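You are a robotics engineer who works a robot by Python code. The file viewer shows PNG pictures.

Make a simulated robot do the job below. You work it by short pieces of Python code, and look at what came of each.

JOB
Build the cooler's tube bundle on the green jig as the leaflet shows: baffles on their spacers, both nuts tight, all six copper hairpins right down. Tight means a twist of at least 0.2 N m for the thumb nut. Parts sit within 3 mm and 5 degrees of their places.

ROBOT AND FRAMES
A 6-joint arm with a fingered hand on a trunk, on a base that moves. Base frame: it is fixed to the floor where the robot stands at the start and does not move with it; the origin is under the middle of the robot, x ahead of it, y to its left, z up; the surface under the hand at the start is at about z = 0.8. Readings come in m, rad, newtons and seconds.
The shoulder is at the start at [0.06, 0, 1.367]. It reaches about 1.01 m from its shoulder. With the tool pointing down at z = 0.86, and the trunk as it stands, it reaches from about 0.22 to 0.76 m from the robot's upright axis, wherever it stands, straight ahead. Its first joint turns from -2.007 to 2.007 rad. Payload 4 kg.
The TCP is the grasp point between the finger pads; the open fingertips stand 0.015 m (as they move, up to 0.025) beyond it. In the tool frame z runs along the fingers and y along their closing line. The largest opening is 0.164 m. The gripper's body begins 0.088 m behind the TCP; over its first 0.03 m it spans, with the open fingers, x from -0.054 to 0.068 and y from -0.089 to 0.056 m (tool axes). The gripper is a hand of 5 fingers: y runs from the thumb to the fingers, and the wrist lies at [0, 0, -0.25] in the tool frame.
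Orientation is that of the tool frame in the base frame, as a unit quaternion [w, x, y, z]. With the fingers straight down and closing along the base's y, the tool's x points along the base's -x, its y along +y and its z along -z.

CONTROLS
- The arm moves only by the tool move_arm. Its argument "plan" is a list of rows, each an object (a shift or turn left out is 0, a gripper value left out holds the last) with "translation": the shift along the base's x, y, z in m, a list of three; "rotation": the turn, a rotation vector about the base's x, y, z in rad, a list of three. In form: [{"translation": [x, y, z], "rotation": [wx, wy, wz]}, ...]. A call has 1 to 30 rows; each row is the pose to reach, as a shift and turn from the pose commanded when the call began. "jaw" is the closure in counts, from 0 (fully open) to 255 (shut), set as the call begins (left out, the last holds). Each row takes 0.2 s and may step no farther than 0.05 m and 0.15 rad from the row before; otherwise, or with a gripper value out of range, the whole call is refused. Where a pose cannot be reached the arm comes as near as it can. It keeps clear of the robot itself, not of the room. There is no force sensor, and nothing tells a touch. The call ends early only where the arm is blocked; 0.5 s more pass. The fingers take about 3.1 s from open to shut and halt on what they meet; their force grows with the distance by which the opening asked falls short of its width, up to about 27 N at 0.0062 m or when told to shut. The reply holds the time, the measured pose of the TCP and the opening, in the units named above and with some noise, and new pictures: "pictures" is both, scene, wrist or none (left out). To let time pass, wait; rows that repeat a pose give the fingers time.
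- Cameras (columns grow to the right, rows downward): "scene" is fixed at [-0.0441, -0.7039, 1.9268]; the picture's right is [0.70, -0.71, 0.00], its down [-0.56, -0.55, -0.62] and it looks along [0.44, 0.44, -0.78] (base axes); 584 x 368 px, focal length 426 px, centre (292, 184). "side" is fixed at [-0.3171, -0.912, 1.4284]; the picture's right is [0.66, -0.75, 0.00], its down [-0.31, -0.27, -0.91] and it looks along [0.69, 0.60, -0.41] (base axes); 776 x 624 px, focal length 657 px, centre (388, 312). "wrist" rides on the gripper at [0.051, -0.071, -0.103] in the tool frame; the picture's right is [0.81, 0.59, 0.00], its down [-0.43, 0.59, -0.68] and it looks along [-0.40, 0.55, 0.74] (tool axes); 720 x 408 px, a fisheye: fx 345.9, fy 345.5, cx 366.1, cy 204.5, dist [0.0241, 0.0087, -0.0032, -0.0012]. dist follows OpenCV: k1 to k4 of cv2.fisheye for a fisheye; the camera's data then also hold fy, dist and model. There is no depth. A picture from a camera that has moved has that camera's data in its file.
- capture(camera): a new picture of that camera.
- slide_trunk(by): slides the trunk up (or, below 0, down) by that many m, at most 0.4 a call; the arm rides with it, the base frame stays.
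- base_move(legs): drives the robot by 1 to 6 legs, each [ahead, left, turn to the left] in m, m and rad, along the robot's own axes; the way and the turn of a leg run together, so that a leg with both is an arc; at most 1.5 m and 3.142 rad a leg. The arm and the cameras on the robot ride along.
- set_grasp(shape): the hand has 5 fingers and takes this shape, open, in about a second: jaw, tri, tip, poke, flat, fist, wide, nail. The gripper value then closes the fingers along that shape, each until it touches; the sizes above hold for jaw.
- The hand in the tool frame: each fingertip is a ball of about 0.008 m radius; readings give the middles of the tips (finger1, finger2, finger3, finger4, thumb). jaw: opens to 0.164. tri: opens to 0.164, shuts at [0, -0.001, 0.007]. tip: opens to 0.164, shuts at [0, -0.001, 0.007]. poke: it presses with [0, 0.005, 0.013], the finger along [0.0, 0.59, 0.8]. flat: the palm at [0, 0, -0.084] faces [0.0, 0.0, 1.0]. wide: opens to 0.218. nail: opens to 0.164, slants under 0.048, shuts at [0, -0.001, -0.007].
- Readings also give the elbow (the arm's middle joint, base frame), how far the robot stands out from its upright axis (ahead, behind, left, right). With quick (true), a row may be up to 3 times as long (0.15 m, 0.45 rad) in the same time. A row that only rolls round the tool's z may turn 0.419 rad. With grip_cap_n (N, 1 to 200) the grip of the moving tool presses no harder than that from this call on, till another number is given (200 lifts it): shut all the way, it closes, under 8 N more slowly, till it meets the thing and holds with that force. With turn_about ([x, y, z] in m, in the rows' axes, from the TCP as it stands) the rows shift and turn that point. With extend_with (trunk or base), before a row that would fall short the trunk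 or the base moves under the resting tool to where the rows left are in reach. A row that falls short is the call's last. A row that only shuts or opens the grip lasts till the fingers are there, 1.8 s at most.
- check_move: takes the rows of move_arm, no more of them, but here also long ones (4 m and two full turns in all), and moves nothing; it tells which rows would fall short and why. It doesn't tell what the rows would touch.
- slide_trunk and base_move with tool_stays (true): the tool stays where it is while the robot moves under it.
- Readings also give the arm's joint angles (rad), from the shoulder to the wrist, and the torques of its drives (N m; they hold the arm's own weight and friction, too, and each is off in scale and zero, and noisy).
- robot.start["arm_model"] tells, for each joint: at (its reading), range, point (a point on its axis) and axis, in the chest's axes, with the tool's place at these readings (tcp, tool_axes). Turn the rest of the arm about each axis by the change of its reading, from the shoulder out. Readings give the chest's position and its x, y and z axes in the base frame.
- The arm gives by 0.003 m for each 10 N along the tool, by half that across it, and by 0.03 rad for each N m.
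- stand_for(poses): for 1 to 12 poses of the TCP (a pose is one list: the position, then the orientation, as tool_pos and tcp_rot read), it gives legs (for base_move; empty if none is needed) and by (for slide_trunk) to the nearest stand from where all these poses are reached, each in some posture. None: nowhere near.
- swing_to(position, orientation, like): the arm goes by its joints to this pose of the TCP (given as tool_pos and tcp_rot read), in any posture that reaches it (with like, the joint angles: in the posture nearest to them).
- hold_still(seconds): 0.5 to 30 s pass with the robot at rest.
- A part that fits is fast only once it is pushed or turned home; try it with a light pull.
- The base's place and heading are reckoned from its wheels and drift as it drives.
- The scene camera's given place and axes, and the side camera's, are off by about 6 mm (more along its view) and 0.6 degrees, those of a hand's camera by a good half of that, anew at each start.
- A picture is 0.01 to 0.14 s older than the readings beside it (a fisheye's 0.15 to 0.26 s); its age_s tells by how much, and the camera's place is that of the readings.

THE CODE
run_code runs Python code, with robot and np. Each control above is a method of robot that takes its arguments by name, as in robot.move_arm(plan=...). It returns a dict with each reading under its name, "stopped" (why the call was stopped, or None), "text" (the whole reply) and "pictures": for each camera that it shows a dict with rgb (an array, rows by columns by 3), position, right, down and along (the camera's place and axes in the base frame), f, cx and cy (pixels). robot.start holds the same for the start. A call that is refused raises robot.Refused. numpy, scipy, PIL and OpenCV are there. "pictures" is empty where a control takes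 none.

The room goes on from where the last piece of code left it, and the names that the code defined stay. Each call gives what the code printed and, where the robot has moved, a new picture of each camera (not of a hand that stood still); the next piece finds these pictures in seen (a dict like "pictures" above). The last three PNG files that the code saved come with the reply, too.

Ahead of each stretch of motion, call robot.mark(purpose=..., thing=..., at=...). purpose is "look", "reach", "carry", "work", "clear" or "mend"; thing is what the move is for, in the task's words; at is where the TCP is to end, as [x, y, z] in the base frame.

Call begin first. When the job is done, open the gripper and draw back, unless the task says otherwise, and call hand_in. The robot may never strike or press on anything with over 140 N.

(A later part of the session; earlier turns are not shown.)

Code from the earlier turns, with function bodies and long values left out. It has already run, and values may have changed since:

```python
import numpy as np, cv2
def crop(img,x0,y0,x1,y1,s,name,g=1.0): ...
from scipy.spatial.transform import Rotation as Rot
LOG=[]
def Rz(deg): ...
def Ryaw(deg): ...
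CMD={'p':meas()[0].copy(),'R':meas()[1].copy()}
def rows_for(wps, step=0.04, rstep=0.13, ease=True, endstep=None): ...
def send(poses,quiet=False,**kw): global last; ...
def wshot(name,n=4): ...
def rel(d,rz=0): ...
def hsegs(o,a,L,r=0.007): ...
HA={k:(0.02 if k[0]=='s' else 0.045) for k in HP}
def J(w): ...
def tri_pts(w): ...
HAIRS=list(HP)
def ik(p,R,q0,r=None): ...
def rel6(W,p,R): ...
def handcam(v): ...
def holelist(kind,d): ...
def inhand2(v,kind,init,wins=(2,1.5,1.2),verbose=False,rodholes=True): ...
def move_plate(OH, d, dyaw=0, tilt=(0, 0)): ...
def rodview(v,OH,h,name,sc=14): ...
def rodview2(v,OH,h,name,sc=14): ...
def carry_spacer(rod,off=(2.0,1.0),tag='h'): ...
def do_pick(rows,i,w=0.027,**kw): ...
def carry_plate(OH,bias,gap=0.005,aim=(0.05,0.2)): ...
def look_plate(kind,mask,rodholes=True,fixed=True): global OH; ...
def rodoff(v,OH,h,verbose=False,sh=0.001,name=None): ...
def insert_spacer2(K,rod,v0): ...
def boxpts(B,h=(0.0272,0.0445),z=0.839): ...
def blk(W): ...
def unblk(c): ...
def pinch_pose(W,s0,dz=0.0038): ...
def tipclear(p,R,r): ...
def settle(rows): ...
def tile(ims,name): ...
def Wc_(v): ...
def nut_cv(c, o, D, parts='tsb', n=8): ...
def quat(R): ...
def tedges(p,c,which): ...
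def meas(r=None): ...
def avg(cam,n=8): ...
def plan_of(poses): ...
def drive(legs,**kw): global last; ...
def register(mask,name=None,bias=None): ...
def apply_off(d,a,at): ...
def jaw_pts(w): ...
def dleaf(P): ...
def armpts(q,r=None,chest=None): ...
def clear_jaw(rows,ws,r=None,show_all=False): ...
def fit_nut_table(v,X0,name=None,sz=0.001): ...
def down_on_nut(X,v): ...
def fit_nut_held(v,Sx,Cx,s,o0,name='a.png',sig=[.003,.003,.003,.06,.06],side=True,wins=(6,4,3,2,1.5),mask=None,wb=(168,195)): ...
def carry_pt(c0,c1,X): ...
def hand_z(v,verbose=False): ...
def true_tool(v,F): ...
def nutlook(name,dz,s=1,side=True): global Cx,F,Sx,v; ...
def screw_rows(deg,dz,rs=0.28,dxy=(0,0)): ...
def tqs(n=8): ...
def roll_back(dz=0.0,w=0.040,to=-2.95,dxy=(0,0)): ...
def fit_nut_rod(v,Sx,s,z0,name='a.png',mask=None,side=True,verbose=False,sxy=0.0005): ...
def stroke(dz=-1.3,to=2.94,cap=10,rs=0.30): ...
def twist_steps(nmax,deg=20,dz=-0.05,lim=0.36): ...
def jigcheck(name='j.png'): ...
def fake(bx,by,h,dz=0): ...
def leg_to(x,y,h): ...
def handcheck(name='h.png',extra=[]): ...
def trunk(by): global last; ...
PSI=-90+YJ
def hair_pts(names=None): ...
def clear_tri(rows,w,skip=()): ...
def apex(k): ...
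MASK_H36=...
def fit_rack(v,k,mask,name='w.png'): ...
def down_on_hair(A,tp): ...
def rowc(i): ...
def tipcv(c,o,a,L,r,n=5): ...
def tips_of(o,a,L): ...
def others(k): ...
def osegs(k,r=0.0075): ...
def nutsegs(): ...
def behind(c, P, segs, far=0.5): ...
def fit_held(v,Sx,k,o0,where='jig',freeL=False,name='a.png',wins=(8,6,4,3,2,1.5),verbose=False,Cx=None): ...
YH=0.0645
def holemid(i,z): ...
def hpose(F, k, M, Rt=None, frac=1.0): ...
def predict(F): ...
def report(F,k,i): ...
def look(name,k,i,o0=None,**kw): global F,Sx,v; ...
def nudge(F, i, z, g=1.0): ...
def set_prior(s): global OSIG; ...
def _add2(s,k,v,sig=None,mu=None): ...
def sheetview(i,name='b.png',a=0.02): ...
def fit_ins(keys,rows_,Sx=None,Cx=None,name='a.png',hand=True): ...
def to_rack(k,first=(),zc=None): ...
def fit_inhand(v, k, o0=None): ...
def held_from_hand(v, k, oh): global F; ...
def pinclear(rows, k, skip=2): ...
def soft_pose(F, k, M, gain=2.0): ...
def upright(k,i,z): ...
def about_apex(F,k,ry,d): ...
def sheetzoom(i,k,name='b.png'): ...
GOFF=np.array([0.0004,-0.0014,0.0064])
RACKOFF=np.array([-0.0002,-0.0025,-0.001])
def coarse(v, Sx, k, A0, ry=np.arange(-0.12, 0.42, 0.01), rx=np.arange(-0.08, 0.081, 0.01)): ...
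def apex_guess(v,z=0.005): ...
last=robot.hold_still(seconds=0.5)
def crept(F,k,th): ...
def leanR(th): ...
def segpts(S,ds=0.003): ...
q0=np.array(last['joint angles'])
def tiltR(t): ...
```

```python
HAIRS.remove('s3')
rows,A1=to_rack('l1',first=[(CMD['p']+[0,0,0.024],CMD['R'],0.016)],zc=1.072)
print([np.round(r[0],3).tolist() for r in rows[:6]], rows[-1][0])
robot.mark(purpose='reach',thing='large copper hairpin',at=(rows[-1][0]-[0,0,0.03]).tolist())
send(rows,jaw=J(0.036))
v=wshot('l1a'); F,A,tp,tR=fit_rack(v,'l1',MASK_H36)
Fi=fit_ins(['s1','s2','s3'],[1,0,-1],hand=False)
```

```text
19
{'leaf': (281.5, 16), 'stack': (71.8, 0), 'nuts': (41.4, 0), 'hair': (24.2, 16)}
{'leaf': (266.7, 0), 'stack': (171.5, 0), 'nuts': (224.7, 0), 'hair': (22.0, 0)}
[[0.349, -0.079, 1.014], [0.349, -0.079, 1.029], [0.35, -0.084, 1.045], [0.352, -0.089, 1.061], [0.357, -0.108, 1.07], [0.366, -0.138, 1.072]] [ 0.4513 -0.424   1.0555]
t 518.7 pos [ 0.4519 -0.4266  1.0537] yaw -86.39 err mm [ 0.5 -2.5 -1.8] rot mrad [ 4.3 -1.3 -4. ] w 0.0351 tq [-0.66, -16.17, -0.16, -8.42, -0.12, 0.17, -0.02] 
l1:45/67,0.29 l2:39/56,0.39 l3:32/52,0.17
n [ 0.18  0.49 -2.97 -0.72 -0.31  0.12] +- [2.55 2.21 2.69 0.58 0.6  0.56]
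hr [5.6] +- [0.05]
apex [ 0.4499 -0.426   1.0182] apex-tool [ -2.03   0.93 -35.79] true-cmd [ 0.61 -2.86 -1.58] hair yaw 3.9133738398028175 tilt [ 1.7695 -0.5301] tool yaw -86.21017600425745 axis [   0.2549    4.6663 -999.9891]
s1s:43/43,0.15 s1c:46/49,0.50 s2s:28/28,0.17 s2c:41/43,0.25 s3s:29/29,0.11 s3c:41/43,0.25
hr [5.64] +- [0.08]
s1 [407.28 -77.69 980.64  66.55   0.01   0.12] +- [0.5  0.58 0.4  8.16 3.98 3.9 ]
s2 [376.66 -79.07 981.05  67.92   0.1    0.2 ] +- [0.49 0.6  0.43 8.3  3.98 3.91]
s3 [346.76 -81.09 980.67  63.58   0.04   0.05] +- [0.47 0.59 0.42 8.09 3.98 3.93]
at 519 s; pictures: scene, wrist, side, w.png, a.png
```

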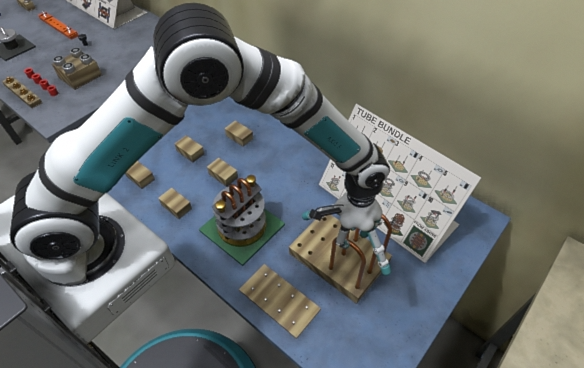

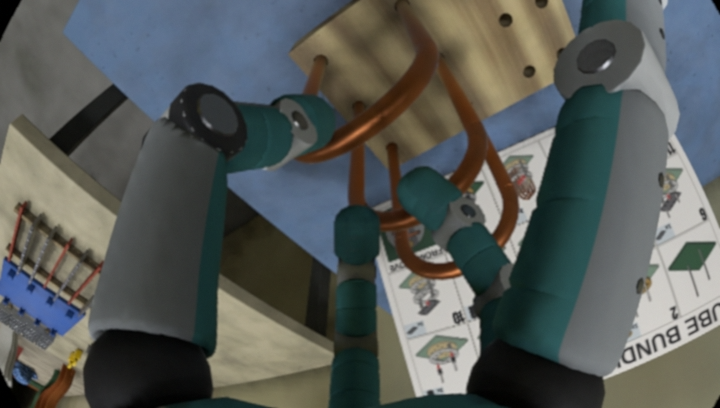

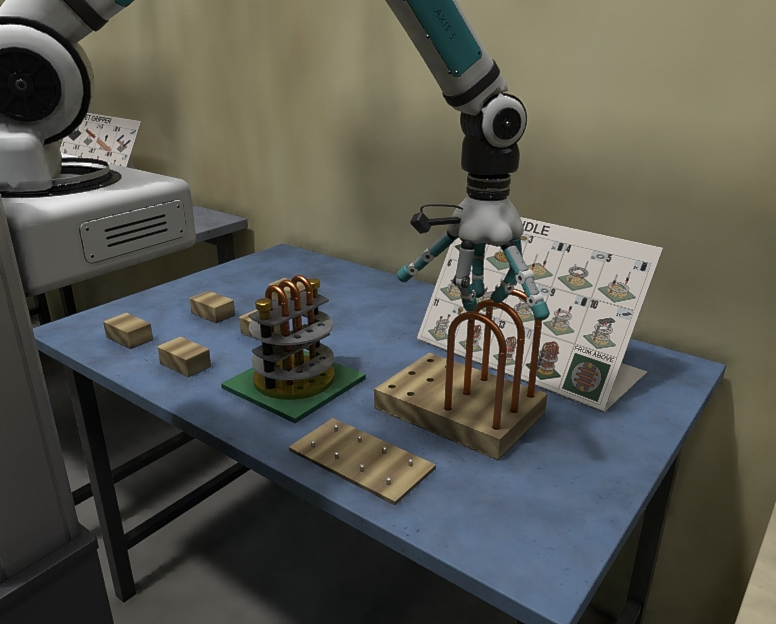

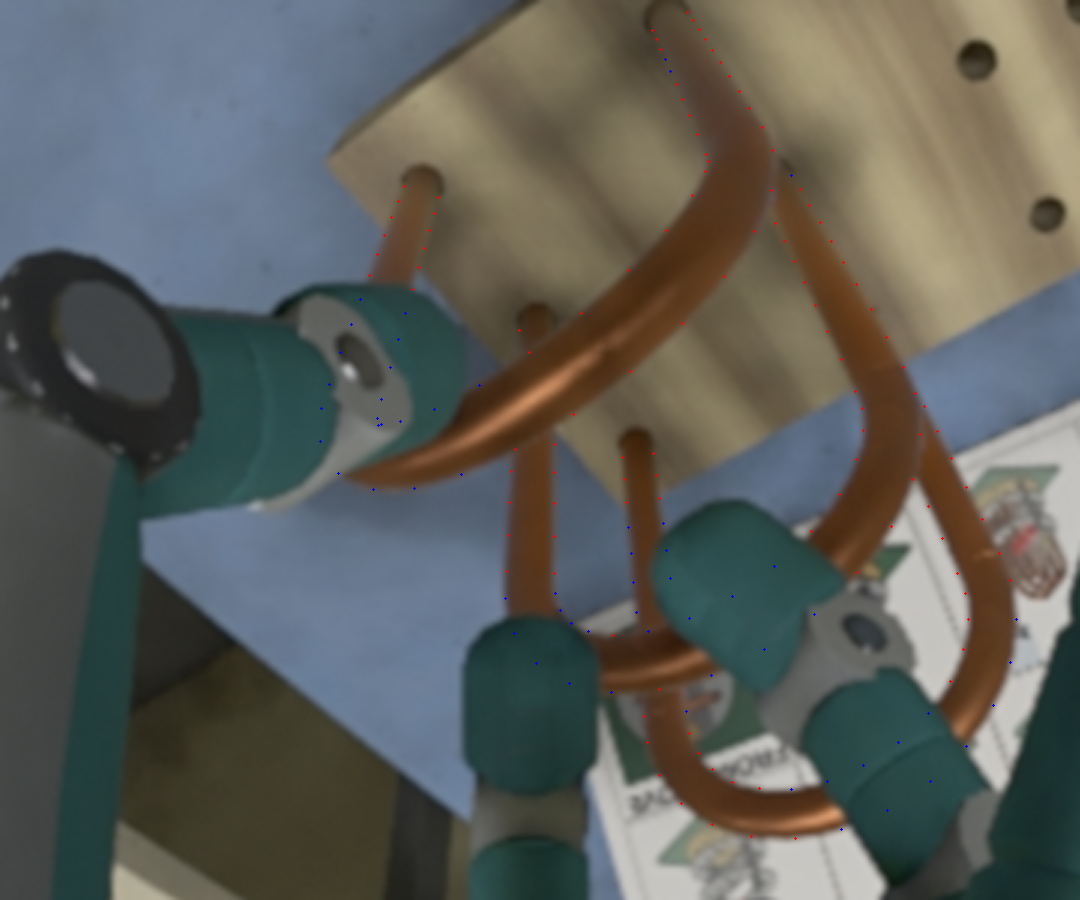

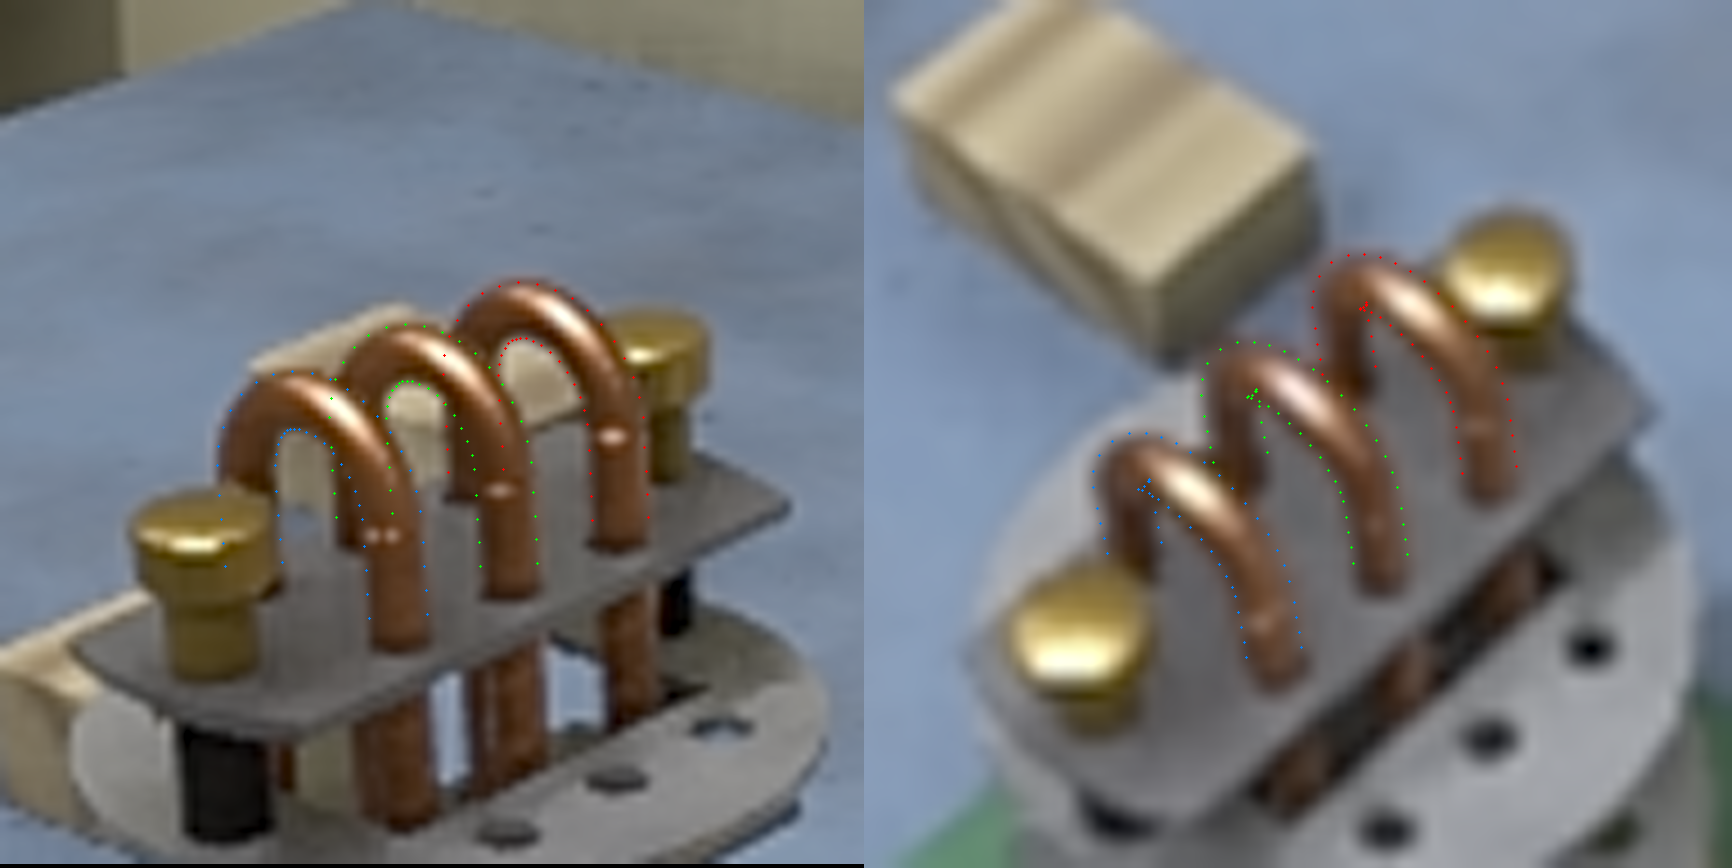

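```python
for p,R,r in LOG[-48:]:
    T=np.array(r['fingertips'])*1e3
    print(round(r['time_s'],1),np.round(p,3),r['gripper_width'],T[[1,2,4]].round(1).tolist())
print(GOFF,RACKOFF)
```

```text
421.6 [ 0.317 -0.082  0.989] 0.0242 [[10.0, 15.2, 5.8], [-10.3, 15.8, 5.9], [0.0, -20.5, 6.1]]
426.4 [ 0.318 -0.082  0.989] 0.0419 [[16.0, 22.0, 6.5], [-15.8, 22.5, 6.1], [0.0, -27.5, 5.8]]
429.3 [ 0.318 -0.082  0.989] 0.0242 [[10.4, 13.7, 6.2], [-9.9, 15.5, 6.2], [-0.1, -18.7, 4.4]]
430.2 [ 0.318 -0.082  0.989] 0.0242 [[10.4, 13.7, 6.2], [-9.9, 15.5, 6.2], [-0.1, -18.7, 4.4]]
431.0 [ 0.318 -0.082  0.989] 0.0246 [[12.7, 12.3, 5.5], [-7.9, 16.3, 5.9], [-0.1, -18.7, 4.4]]
431.9 [ 0.318 -0.082  0.989] 0.0248 [[11.7, 12.2, 6.1], [-9.2, 15.3, 7.3], [-0.1, -18.7, 4.4]]
432.8 [ 0.318 -0.082  0.989] 0.0248 [[11.7, 12.2, 6.1], [-9.2, 15.3, 7.3], [-0.1, -18.7, 4.4]]
435.3 [ 0.33  -0.1    1.051] 0.0506 [[19.9, 26.9, 6.5], [-18.5, 27.7, 6.4], [-0.2, -32.1, 6.3]]
439.5 [ 0.44  -0.286  1.03 ] 0.0361 [[14.2, 20.1, 5.0], [-14.4, 20.1, 6.4], [0.7, -25.6, 6.2]]
440.8 [ 0.442 -0.284  1.   ] 0.0355 [[15.2, 21.5, 6.3], [-15.1, 21.5, 5.5], [0.3, -26.1, 7.7]]
443.3 [ 0.442 -0.284  1.   ] 0.0102 [[5.2, 10.9, 6.6], [-7.0, 11.0, 4.6], [-0.2, -9.7, 6.4]]
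445.2 [ 0.442 -0.284  1.1  ] 0.0093 [[7.3, 9.9, 4.8], [-5.8, 9.6, 4.9], [0.2, -11.1, 6.1]]
448.8 [ 0.408 -0.077  1.16 ] 0.009 [[7.2, 9.8, 6.2], [-6.9, 9.8, 6.1], [0.2, -11.1, 6.1]]
449.7 [ 0.409 -0.077  1.151] 0.009 [[7.2, 9.8, 6.2], [-6.9, 9.8, 6.1], [0.2, -11.1, 6.1]]
450.6 [ 0.409 -0.076  1.145] 0.0087 [[7.2, 9.8, 6.2], [-7.5, 8.7, 5.2], [0.2, -11.1, 6.1]]
453.0 [ 0.409 -0.077  1.085] 0.01 [[6.5, 8.9, 4.8], [-7.1, 9.6, 4.2], [0.2, -11.1, 6.1]]
453.8 [ 0.41  -0.075  1.084] 0.01 [[6.5, 8.9, 4.8], [-7.1, 9.6, 4.2], [0.2, -11.1, 6.1]]
455.3 [ 0.409 -0.076  1.076] 0.01 [[7.0, 10.5, 4.9], [-7.2, 8.9, 6.1], [0.2, -11.1, 6.1]]
457.3 [ 0.41  -0.076  1.016] 0.01 [[8.0, 10.4, 4.9], [-7.2, 8.9, 6.1], [0.2, -11.1, 6.1]]
459.4 [ 0.41  -0.076  1.008] 0.0065 [[7.2, 6.6, 6.0], [-7.4, 6.7, 4.6], [0.2, -5.4, 4.2]]
460.9 [ 0.41  -0.076  0.998] 0.0 [[5.0, 4.0, 7.3], [-4.2, 3.1, 7.1], [0.3, -8.0, 4.3]]
462.7 [ 0.41  -0.076  1.032] 0.0246 [[12.4, 15.4, 6.0], [-12.2, 16.9, 6.6], [-0.1, -20.2, 7.2]]
464.6 [ 0.408 -0.075  1.014] 0.0002 [[7.0, 9.2, 7.3], [-6.4, 9.0, 7.0], [0.5, -5.4, 5.8]]
468.0 [ 0.501 -0.28   1.032] 0.035 [[15.3, 20.6, 7.3], [-15.0, 20.5, 5.6], [-0.1, -26.4, 6.6]]
469.3 [ 0.502 -0.28   1.002] 0.035 [[15.3, 20.6, 7.3], [-15.0, 20.5, 5.6], [-0.1, -26.4, 6.6]]
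471.0 [ 0.502 -0.28   1.002] 0.0098 [[6.7, 9.9, 7.6], [-6.8, 10.8, 6.2], [0.0, -12.2, 5.8]]
472.6 [ 0.502 -0.28   1.028] 0.0091 [[6.7, 9.9, 7.6], [-6.8, 10.8, 6.2], [-0.5, -12.2, 7.2]]
476.6 [ 0.378 -0.077  1.168] 0.0082 [[6.7, 9.9, 7.6], [-7.3, 9.7, 5.7], [-0.5, -12.2, 7.2]]
478.1 [ 0.379 -0.078  1.164] 0.0081 [[6.7, 9.9, 7.6], [-7.3, 9.7, 5.7], [-0.5, -12.2, 7.2]]
479.4 [ 0.378 -0.077  1.161] 0.0081 [[6.7, 9.9, 7.6], [-7.3, 9.7, 5.7], [0.5, -11.9, 6.6]]
481.0 [ 0.377 -0.077  1.151] 0.0078 [[6.7, 9.9, 7.6], [-7.3, 9.7, 5.7], [0.5, -11.9, 6.6]]
483.3 [ 0.377 -0.077  1.091] 0.0083 [[6.7, 9.9, 7.6], [-7.3, 9.7, 5.7], [-0.4, -11.9, 7.6]]
484.5 [ 0.377 -0.078  1.082] 0.0083 [[6.7, 9.9, 7.6], [-7.3, 9.7, 5.7], [-0.4, -11.9, 7.6]]
487.0 [ 0.377 -0.077  1.023] 0.0087 [[6.9, 8.2, 6.5], [-7.3, 9.7, 5.7], [-0.4, -11.9, 7.6]]
488.1 [ 0.378 -0.077  1.016] 0.0088 [[6.9, 8.2, 6.5], [-7.3, 9.7, 5.7], [-0.4, -11.9, 7.6]]
489.2 [ 0.378 -0.076  1.007] 0.0093 [[4.4, 8.4, 5.3], [-5.7, 9.1, 5.5], [0.5, -6.5, 4.1]]
493.0 [ 0.562 -0.276  1.031] 0.0354 [[15.4, 20.5, 5.7], [-15.1, 21.0, 7.2], [0.1, -25.9, 7.0]]
494.5 [ 0.562 -0.276  1.001] 0.0354 [[15.4, 20.5, 5.7], [-15.1, 21.0, 7.2], [0.1, -25.9, 7.0]]
496.0 [ 0.562 -0.276  1.001] 0.009 [[7.4, 9.7, 6.7], [-7.2, 9.9, 7.3], [0.2, -13.7, 6.9]]
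498.3 [ 0.552 -0.27   1.086] 0.0073 [[7.3, 10.1, 5.9], [-6.0, 10.2, 8.1], [0.3, -11.4, 6.9]]
502.7 [ 0.369 -0.079  1.165] 0.0071 [[7.3, 10.1, 5.9], [-5.7, 9.5, 7.0], [0.3, -11.4, 6.9]]
504.3 [ 0.348 -0.08   1.158] 0.0071 [[7.3, 10.1, 5.9], [-5.7, 9.5, 7.0], [0.3, -11.4, 6.9]]
505.8 [ 0.348 -0.08   1.149] 0.0072 [[7.3, 10.1, 5.9], [-5.7, 9.5, 7.0], [0.3, -11.4, 6.9]]
508.5 [ 0.347 -0.08   1.089] 0.0078 [[8.1, 9.0, 6.7], [-5.7, 9.5, 7.0], [0.3, -11.4, 6.9]]
510.0 [ 0.347 -0.08   1.082] 0.0075 [[8.1, 9.0, 6.7], [-5.7, 9.5, 7.0], [0.3, -11.4, 6.9]]
512.7 [ 0.349 -0.079  1.022] 0.0064 [[8.1, 9.0, 6.7], [-5.7, 9.5, 7.0], [0.0, -12.9, 8.3]]
514.2 [ 0.349 -0.079  1.006] 0.0055 [[5.5, 9.1, 5.8], [-3.7, 6.9, 5.8], [0.0, -5.0, 3.3]]
518.7 [ 0.451 -0.424  1.056] 0.0351 [[15.0, 20.8, 7.2], [-15.0, 21.1, 8.1], [0.1, -25.6, 7.1]]
[ 0.0004 -0.0014  0.0064] [-0.0002 -0.0025 -0.001 ]
at 519 s; pictures: none, as the robot has not moved
```

```python
GOFF=np.array([0.0004,-0.0014,0.0044])
down_on_hair(A,tp)
v=wshot('l1b'); F,A,tp,tR=fit_rack(v,'l1',MASK_H36); print('apex in tool',tR.T@(A-tp)*1e3)
```

```text
t 520.3 pos [ 0.4522 -0.4245  1.0225] yaw -86.39 err mm [ 1.5 -1.  -1.7] rot mrad [ 4.3 -1.3 -4. ] w 0.0351 tq [-0.08, -16.63, -0.5, -7.97, -0.11, 0.06, -0.01] 
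l1:48/68,0.22 l2:35/55,0.27 l3:23/50,0.14
n [-1.92  0.68 -1.73 -0.06  0.02 -0.07] +- [2.46 2.19 2.53 0.51 0.53 0.4 ]
hr [5.64] +- [0.04]
apex [ 0.4499 -0.426   1.0182] apex-tool [-1.81 -0.25 -5.33] true-cmd [ 0.95 -2.37 -0.67] hair yaw 3.8948564764219937 tilt [1.4448 0.6331] tool yaw -86.13295978567508 axis [  -1.3266    4.9211 -999.987 ]
apex in tool [-0.1551 -1.8159  5.3288]
at 520 s; pictures: scene, wrist, side, w.png
```

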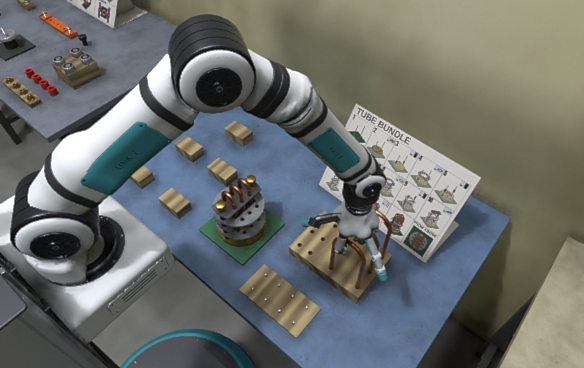

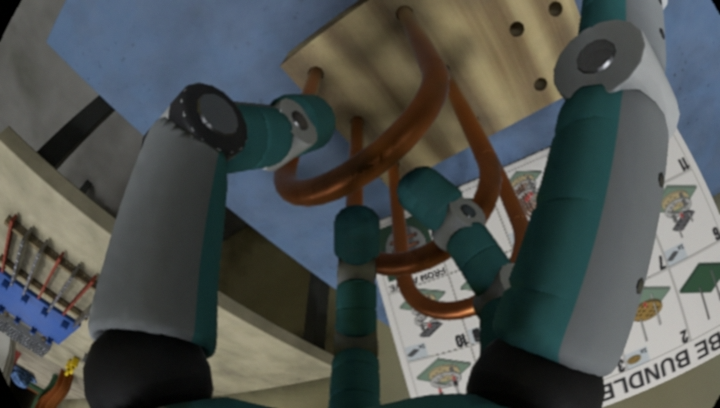

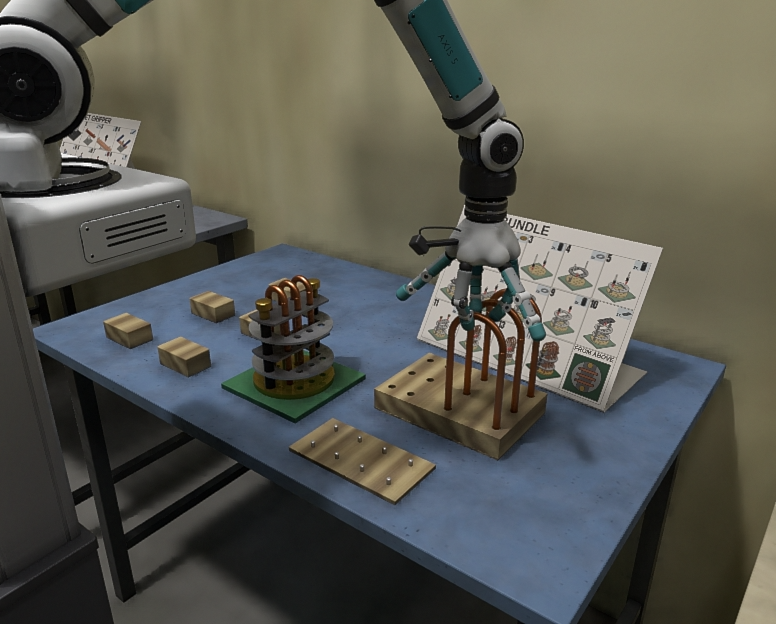

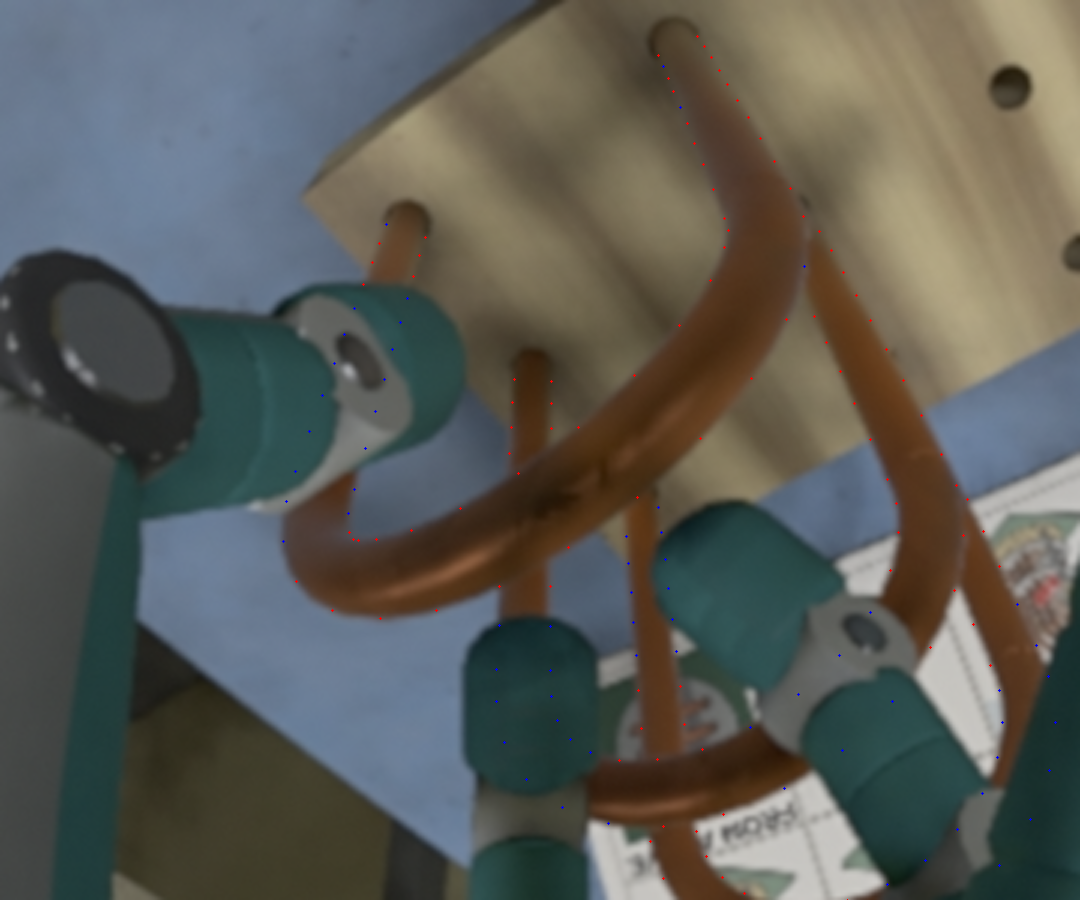

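```python
r0=rel([-0.2,0,-1.0]); send([r0]*5,jaw=255,grip_cap_n=14); print(last['fingertips'])
v=wshot('l1c'); 
tile([crop(v,(230,60,500,260),4)],'w.png') if False else None
print(last['gripper_width'])
```

```text
t 521.8 pos [ 0.4512 -0.4258  1.0207] yaw -86.39 err mm [ 0.7 -2.3 -2.5] rot mrad [ 4.2  1.6 -4. ] w 0.008 tq [-0.07, -16.85, -0.53, -9.19, -0.08, 0.02, -0.12] 
[[0.1103, -0.0354, -0.0097], [0.0066, 0.0104, 0.0059], [-0.0071, 0.0102, 0.0057], [-0.1102, -0.0363, -0.0089], [-0.0002, -0.0095, 0.0055]]
0.008
at 522 s; pictures: scene, wrist, side
```

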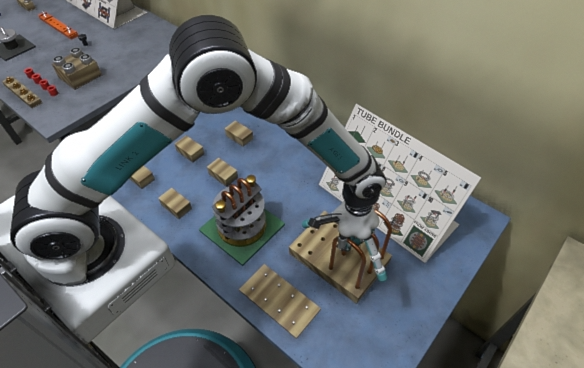

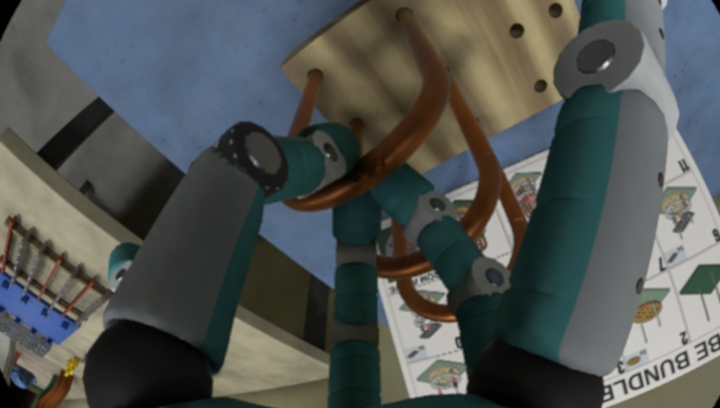

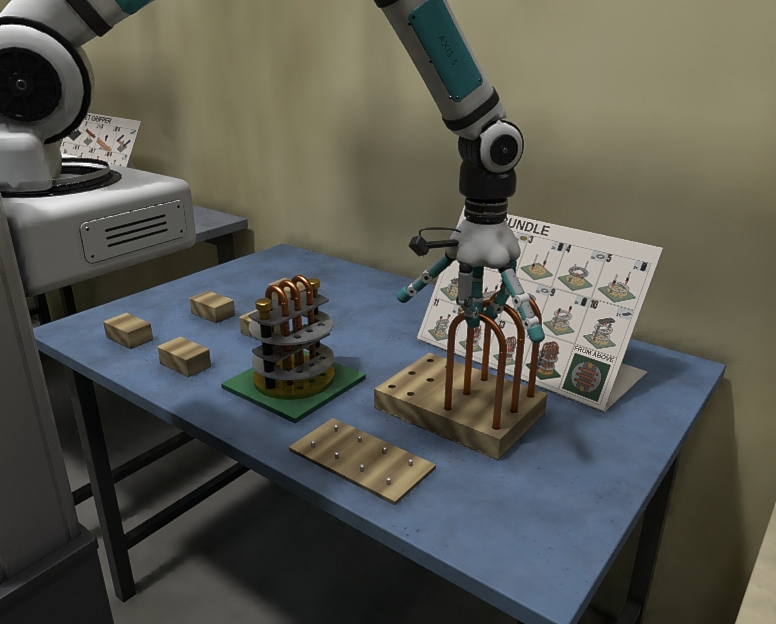

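```python
rows=rows_for([rel([0,0,12])+(0.006,),rel([0,0,45])+(0.012,),rel([-3,6,90])+(0.02,)])
robot.mark(purpose='carry',thing='large copper hairpin',at=holemid(1,1.031).tolist())
send(rows)
v=wshot('l1d',6); Sx=avg('side',12); set_prior(0.03)
o0=coarse(v,Sx,'l1',apex_guess(v,0.004)); F=fit_held(v,Sx,'l1',o0,'rack'); F.cmd=(CMD['p'].copy(),CMD['R'].copy()); report(F,'l1',1)
```

```text
t 524.0 pos [ 0.4466 -0.4192  1.1124] yaw -86.39 err mm [-0.9 -1.8 -0.8] rot mrad [ 4.2  1.6 -4. ] w 0.008 tq [-0.26, -15.61, -0.67, -10.87, -0.01, 0.2, -0.09] 
coarse [ 0.688 -0.01  -0.02 ]
l2:20/28,0.44 l3:27/48,0.29 hw:64/86,0.16 hs:78/80,0.13 ts:10/10,0.18
o [ 446.51 -420.28 1066.19   57.7     1.71  -13.98] +- [0.46 0.33 0.42 2.67 1.7  2.15]
apex in tool [-0.92 -1.22  0.56] tips in tool [[42.7, 2.0, 215.5], [-47.3, 1.4, 214.9]] true-cmd [-0.47 -1.95 -1.41] axis [   -0.      7.4 -1000. ]
tip z 0.8965 tips-holes [[42.15, -342.4], [41.54, -342.44]] apex-axis [  38.84 -342.79] up [-14.   -1.7] yaw err -6.8
at 524 s; pictures: scene, wrist, side, a.png
```

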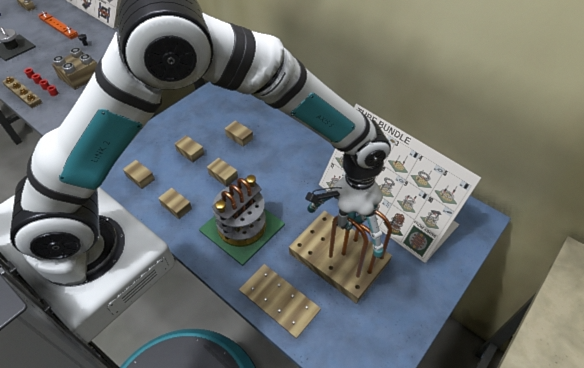

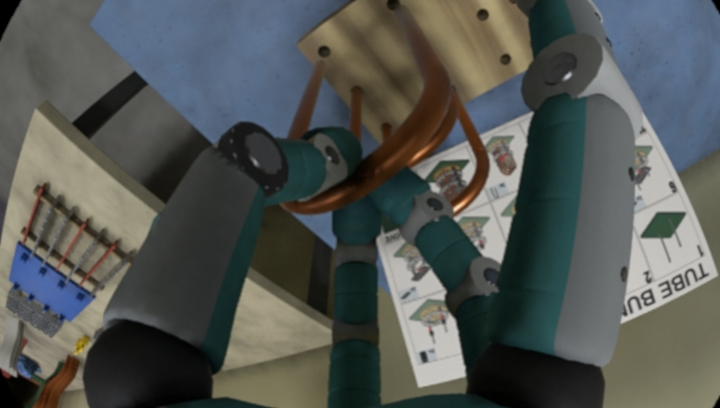

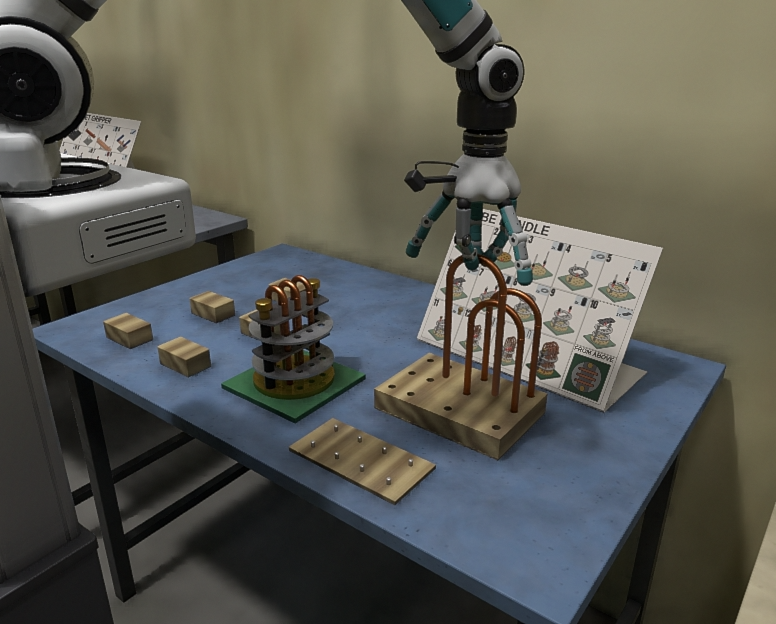

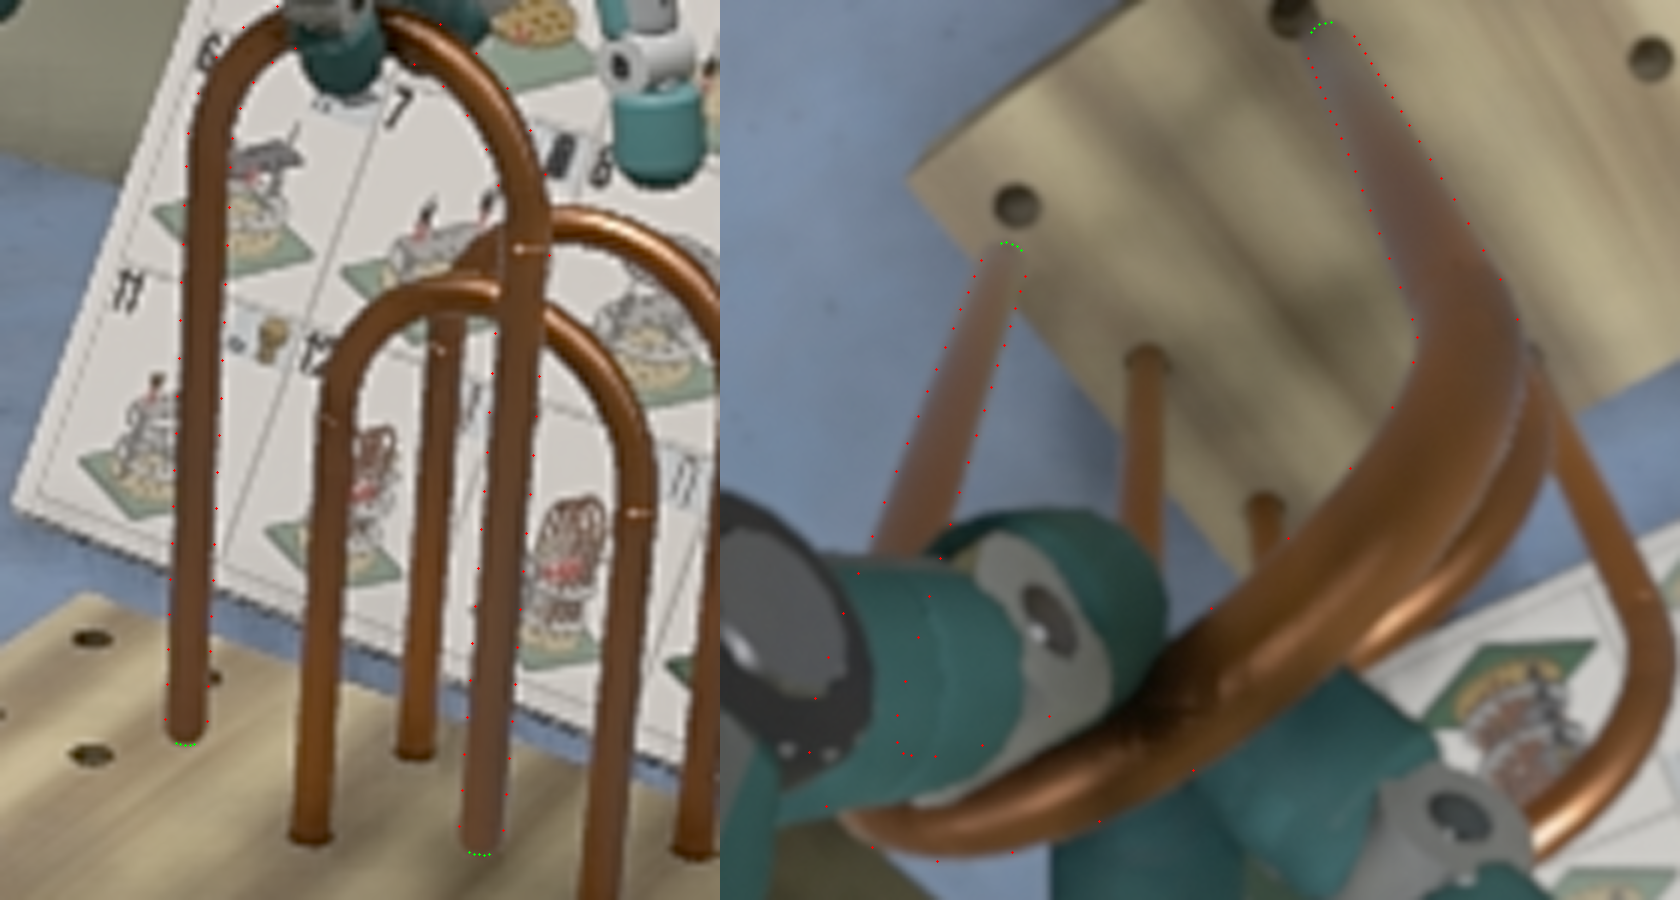

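```python
k='l1'; i=1; Hm=holemid(i,0)
M0=tips_of(F.par['o'],HA[k],F.par['L'][0]).mean(0)
def M(t,z): return np.r_[M0[:2]+(Hm[:2]-M0[:2])*t,z]
wps=[hpose(F,k,M(0.08,0.935),frac=0.2),hpose(F,k,M(0.3,0.99),frac=0.5),hpose(F,k,M(0.55,1.018),frac=0.8),hpose(F,k,M(0.75,1.024)),hpose(F,k,M(0.96,1.022))+(0.024,),hpose(F,k,M(1,1.004))+(0.016,),hpose(F,k,M(1,0.95))+(0.02,),hpose(F,k,M(1,0.931))+(0.011,)]
rows=settle(rows_for(wps,step=0.03,rstep=0.05)); print(len(rows)); pinclear(rows,k)
print(robot.check_move(plan=plan_of(rows[:30]))['text'][:300])
```

```text
22
pin {'hair': (11.3, 11), 'nuts': (32.9, 11), 'stack': (0.0, 16), 'leaf': (243.9, 0)}
every row is in reach
fingertips at the last pose, as now bent (base frame): [[0.371, 0.012, 1.142], [0.417, -0.068, 1.14], [0.418, -0.081, 1.14], [0.385, -0.166, 1.141], [0.398, -0.076, 1.14]]
at 524 s; pictures: scene, wrist, side
```

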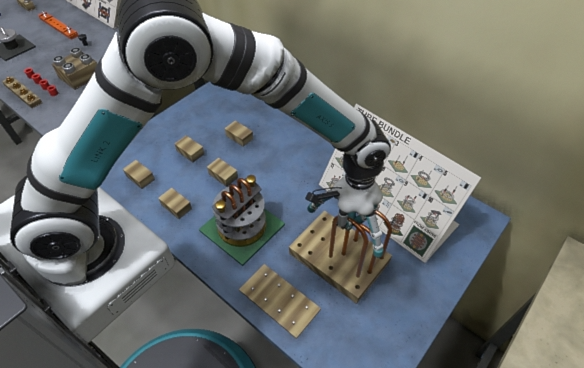

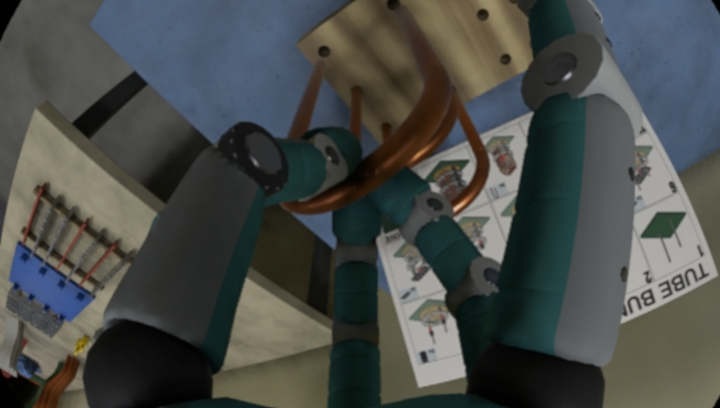

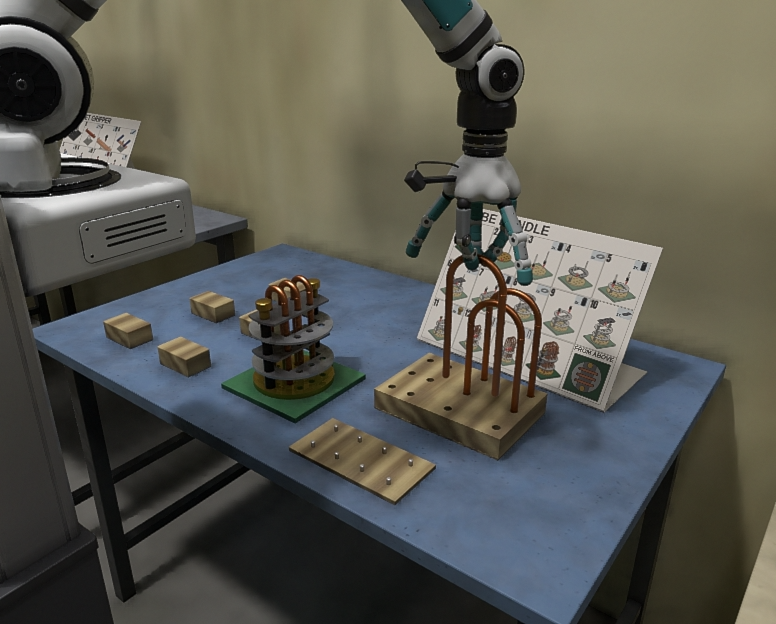

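```python
wps=wps[:6]+[hpose(F,k,M(1,0.964))+(0.016,)]
rows=settle(rows_for(wps,step=0.03,rstep=0.05))
send(rows)
set_prior(0.03); v=wshot('l1e',6); Sx=avg('side',12); o0=predict(F); print(o0, coarse(v,Sx,k,apex_guess(v,0.001)))
look('l1e',k,i)
```

```text
t 528.8 pos [ 0.4092 -0.0768  1.1789] yaw -85.82 err mm [ 0.5 -2.2 -1.7] rot mrad [ 5.6 -1.1 -0.9] w 0.0084 tq [0.37, -12.57, -0.27, -10.81, 0.09, 0.05, -0.02] 
coarse [ 0.598  0.02  -0.   ]
[ 0.407  -0.0776  1.1337  0.0645  0.     -0.    ] [ 0.4081 -0.0754  1.1324  0.0645  0.02    0.0013]
ngh:29/29,0.12 ringr:19/19,0.11 striph:15/15,0.11 stripr:10/10,0.40 jig:10/10,0.38 l2:0/66,-1.00 l3:0/67,-1.00 hw:70/92,0.23 hs:80/80,0.13 ts:5/5,0.87
o [ 407.39  -75.06 1131.96   76.67   11.18   -7.56] +- [0.32 0.36 0.42 2.46 1.68 1.89]
apex in tool [-0.61 -0.73  1.61] tips in tool [[45.2, 3.7, 216.2], [-44.8, 4.2, 216.5]] true-cmd [-0.91 -0.29 -2.05] axis [ -14.     6.  -999.9]
tip z 0.9622 tips-holes [[1.09, 4.37], [2.19, 4.45]] apex-axis [0.01 2.01] up [ -7.6 -11.2] yaw err 12.2
at 529 s; pictures: scene, wrist, side, a.png
```

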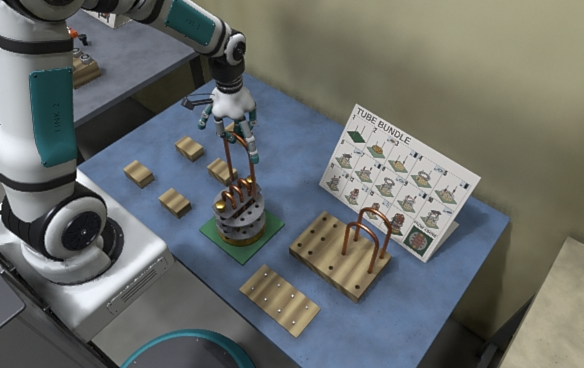

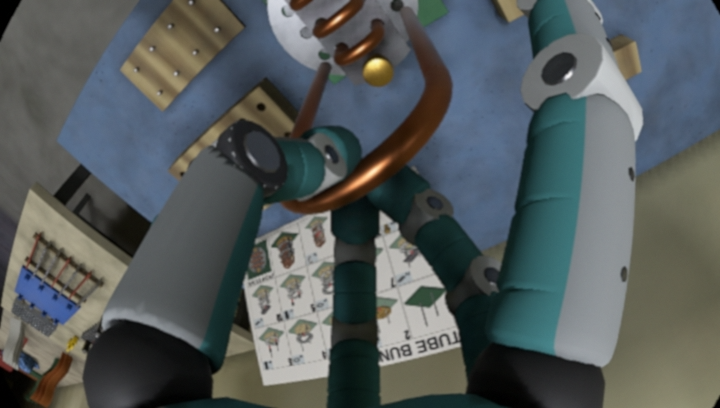

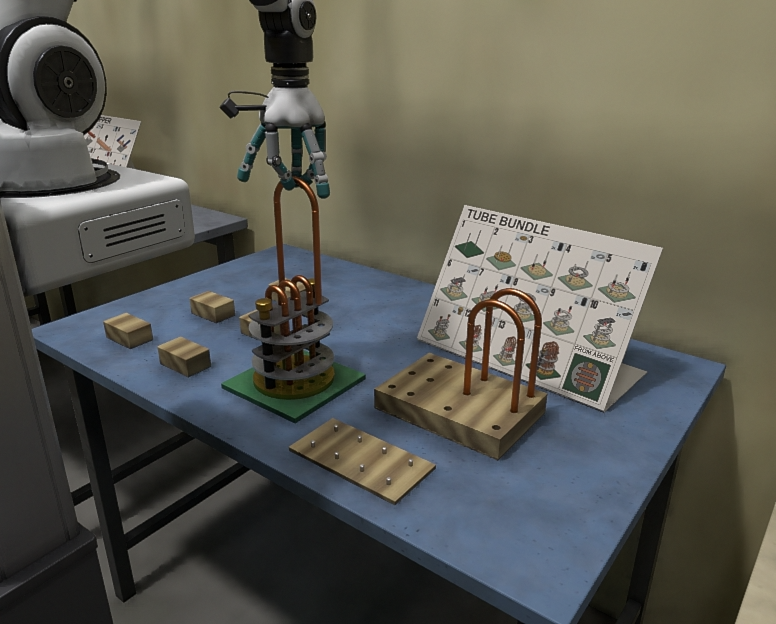

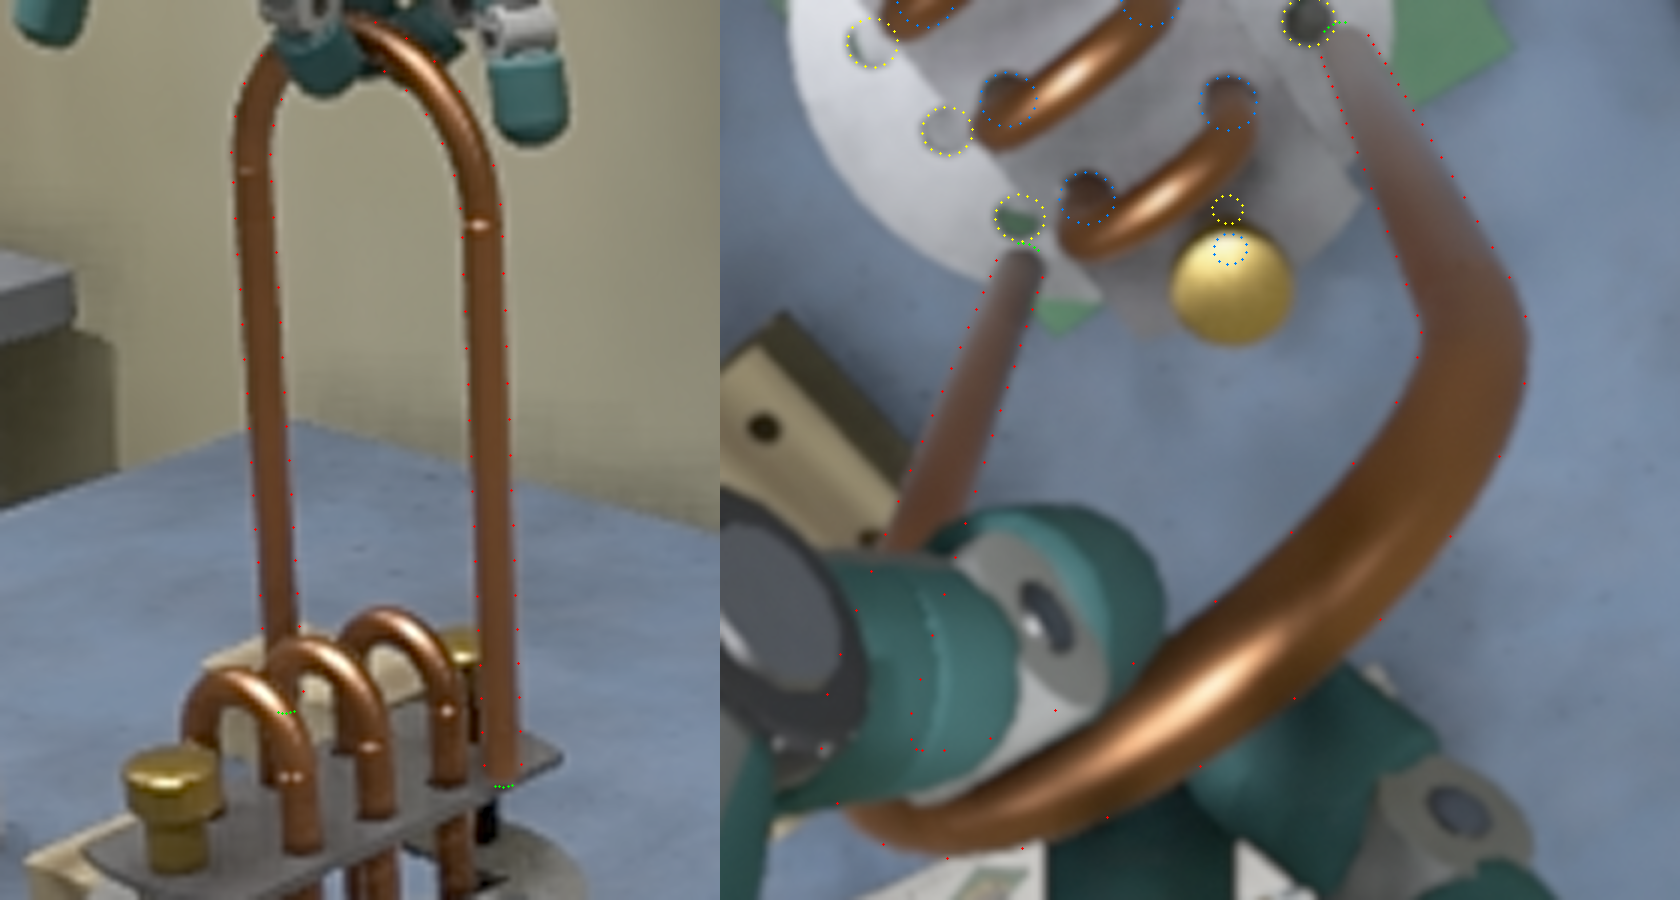

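```python
rows=settle(rows_for([hpose(F,k,holemid(i,0.957)+[0.0003,0.0012,0],frac=0.6),hpose(F,k,holemid(i,0.9272)+[0,0.0002,0],frac=0.9)],step=0.011,rstep=0.015))
send(rows)
set_prior(0.02); look('l1f',k,i)
```

```text
t 530.3 pos [ 0.4091 -0.0774  1.1439] yaw -86.39 err mm [ 0.5 -0.7 -1.8] rot mrad [6.8 0.2 0.2] w 0.0086 tq [0.24, -12.49, -0.5, -9.62, 0.06, 0.08, -0.1] 
ingh:16/16,0.21 ringr:20/20,0.11 striph:16/16,0.12 stripr:11/12,0.49 jig:9/10,0.21 l2:0/66,-1.00 l3:10/68,0.67 hw:69/91,0.24 hs:73/73,0.17 ts:3/5,0.37
o [ 406.6   -78.35 1096.99   67.12    3.85   -6.1 ] +- [0.29 0.3  0.44 2.55 1.79 2.  ]
apex in tool [-0.26 -1.43  0.91] tips in tool [[46.0, 5.0, 215.4], [-44.0, 5.2, 215.9]] true-cmd [-0.75 -1.51 -2.8 ] axis [ -23.9   -3.8 -999.7]
tip z 0.9272 tips-holes [[0.48, -0.14], [0.72, -0.12]] apex-axis [-0.71 -0.96] up [-6.1 -3.9] yaw err 2.6
at 530 s; pictures: scene, wrist, side, a.png
```

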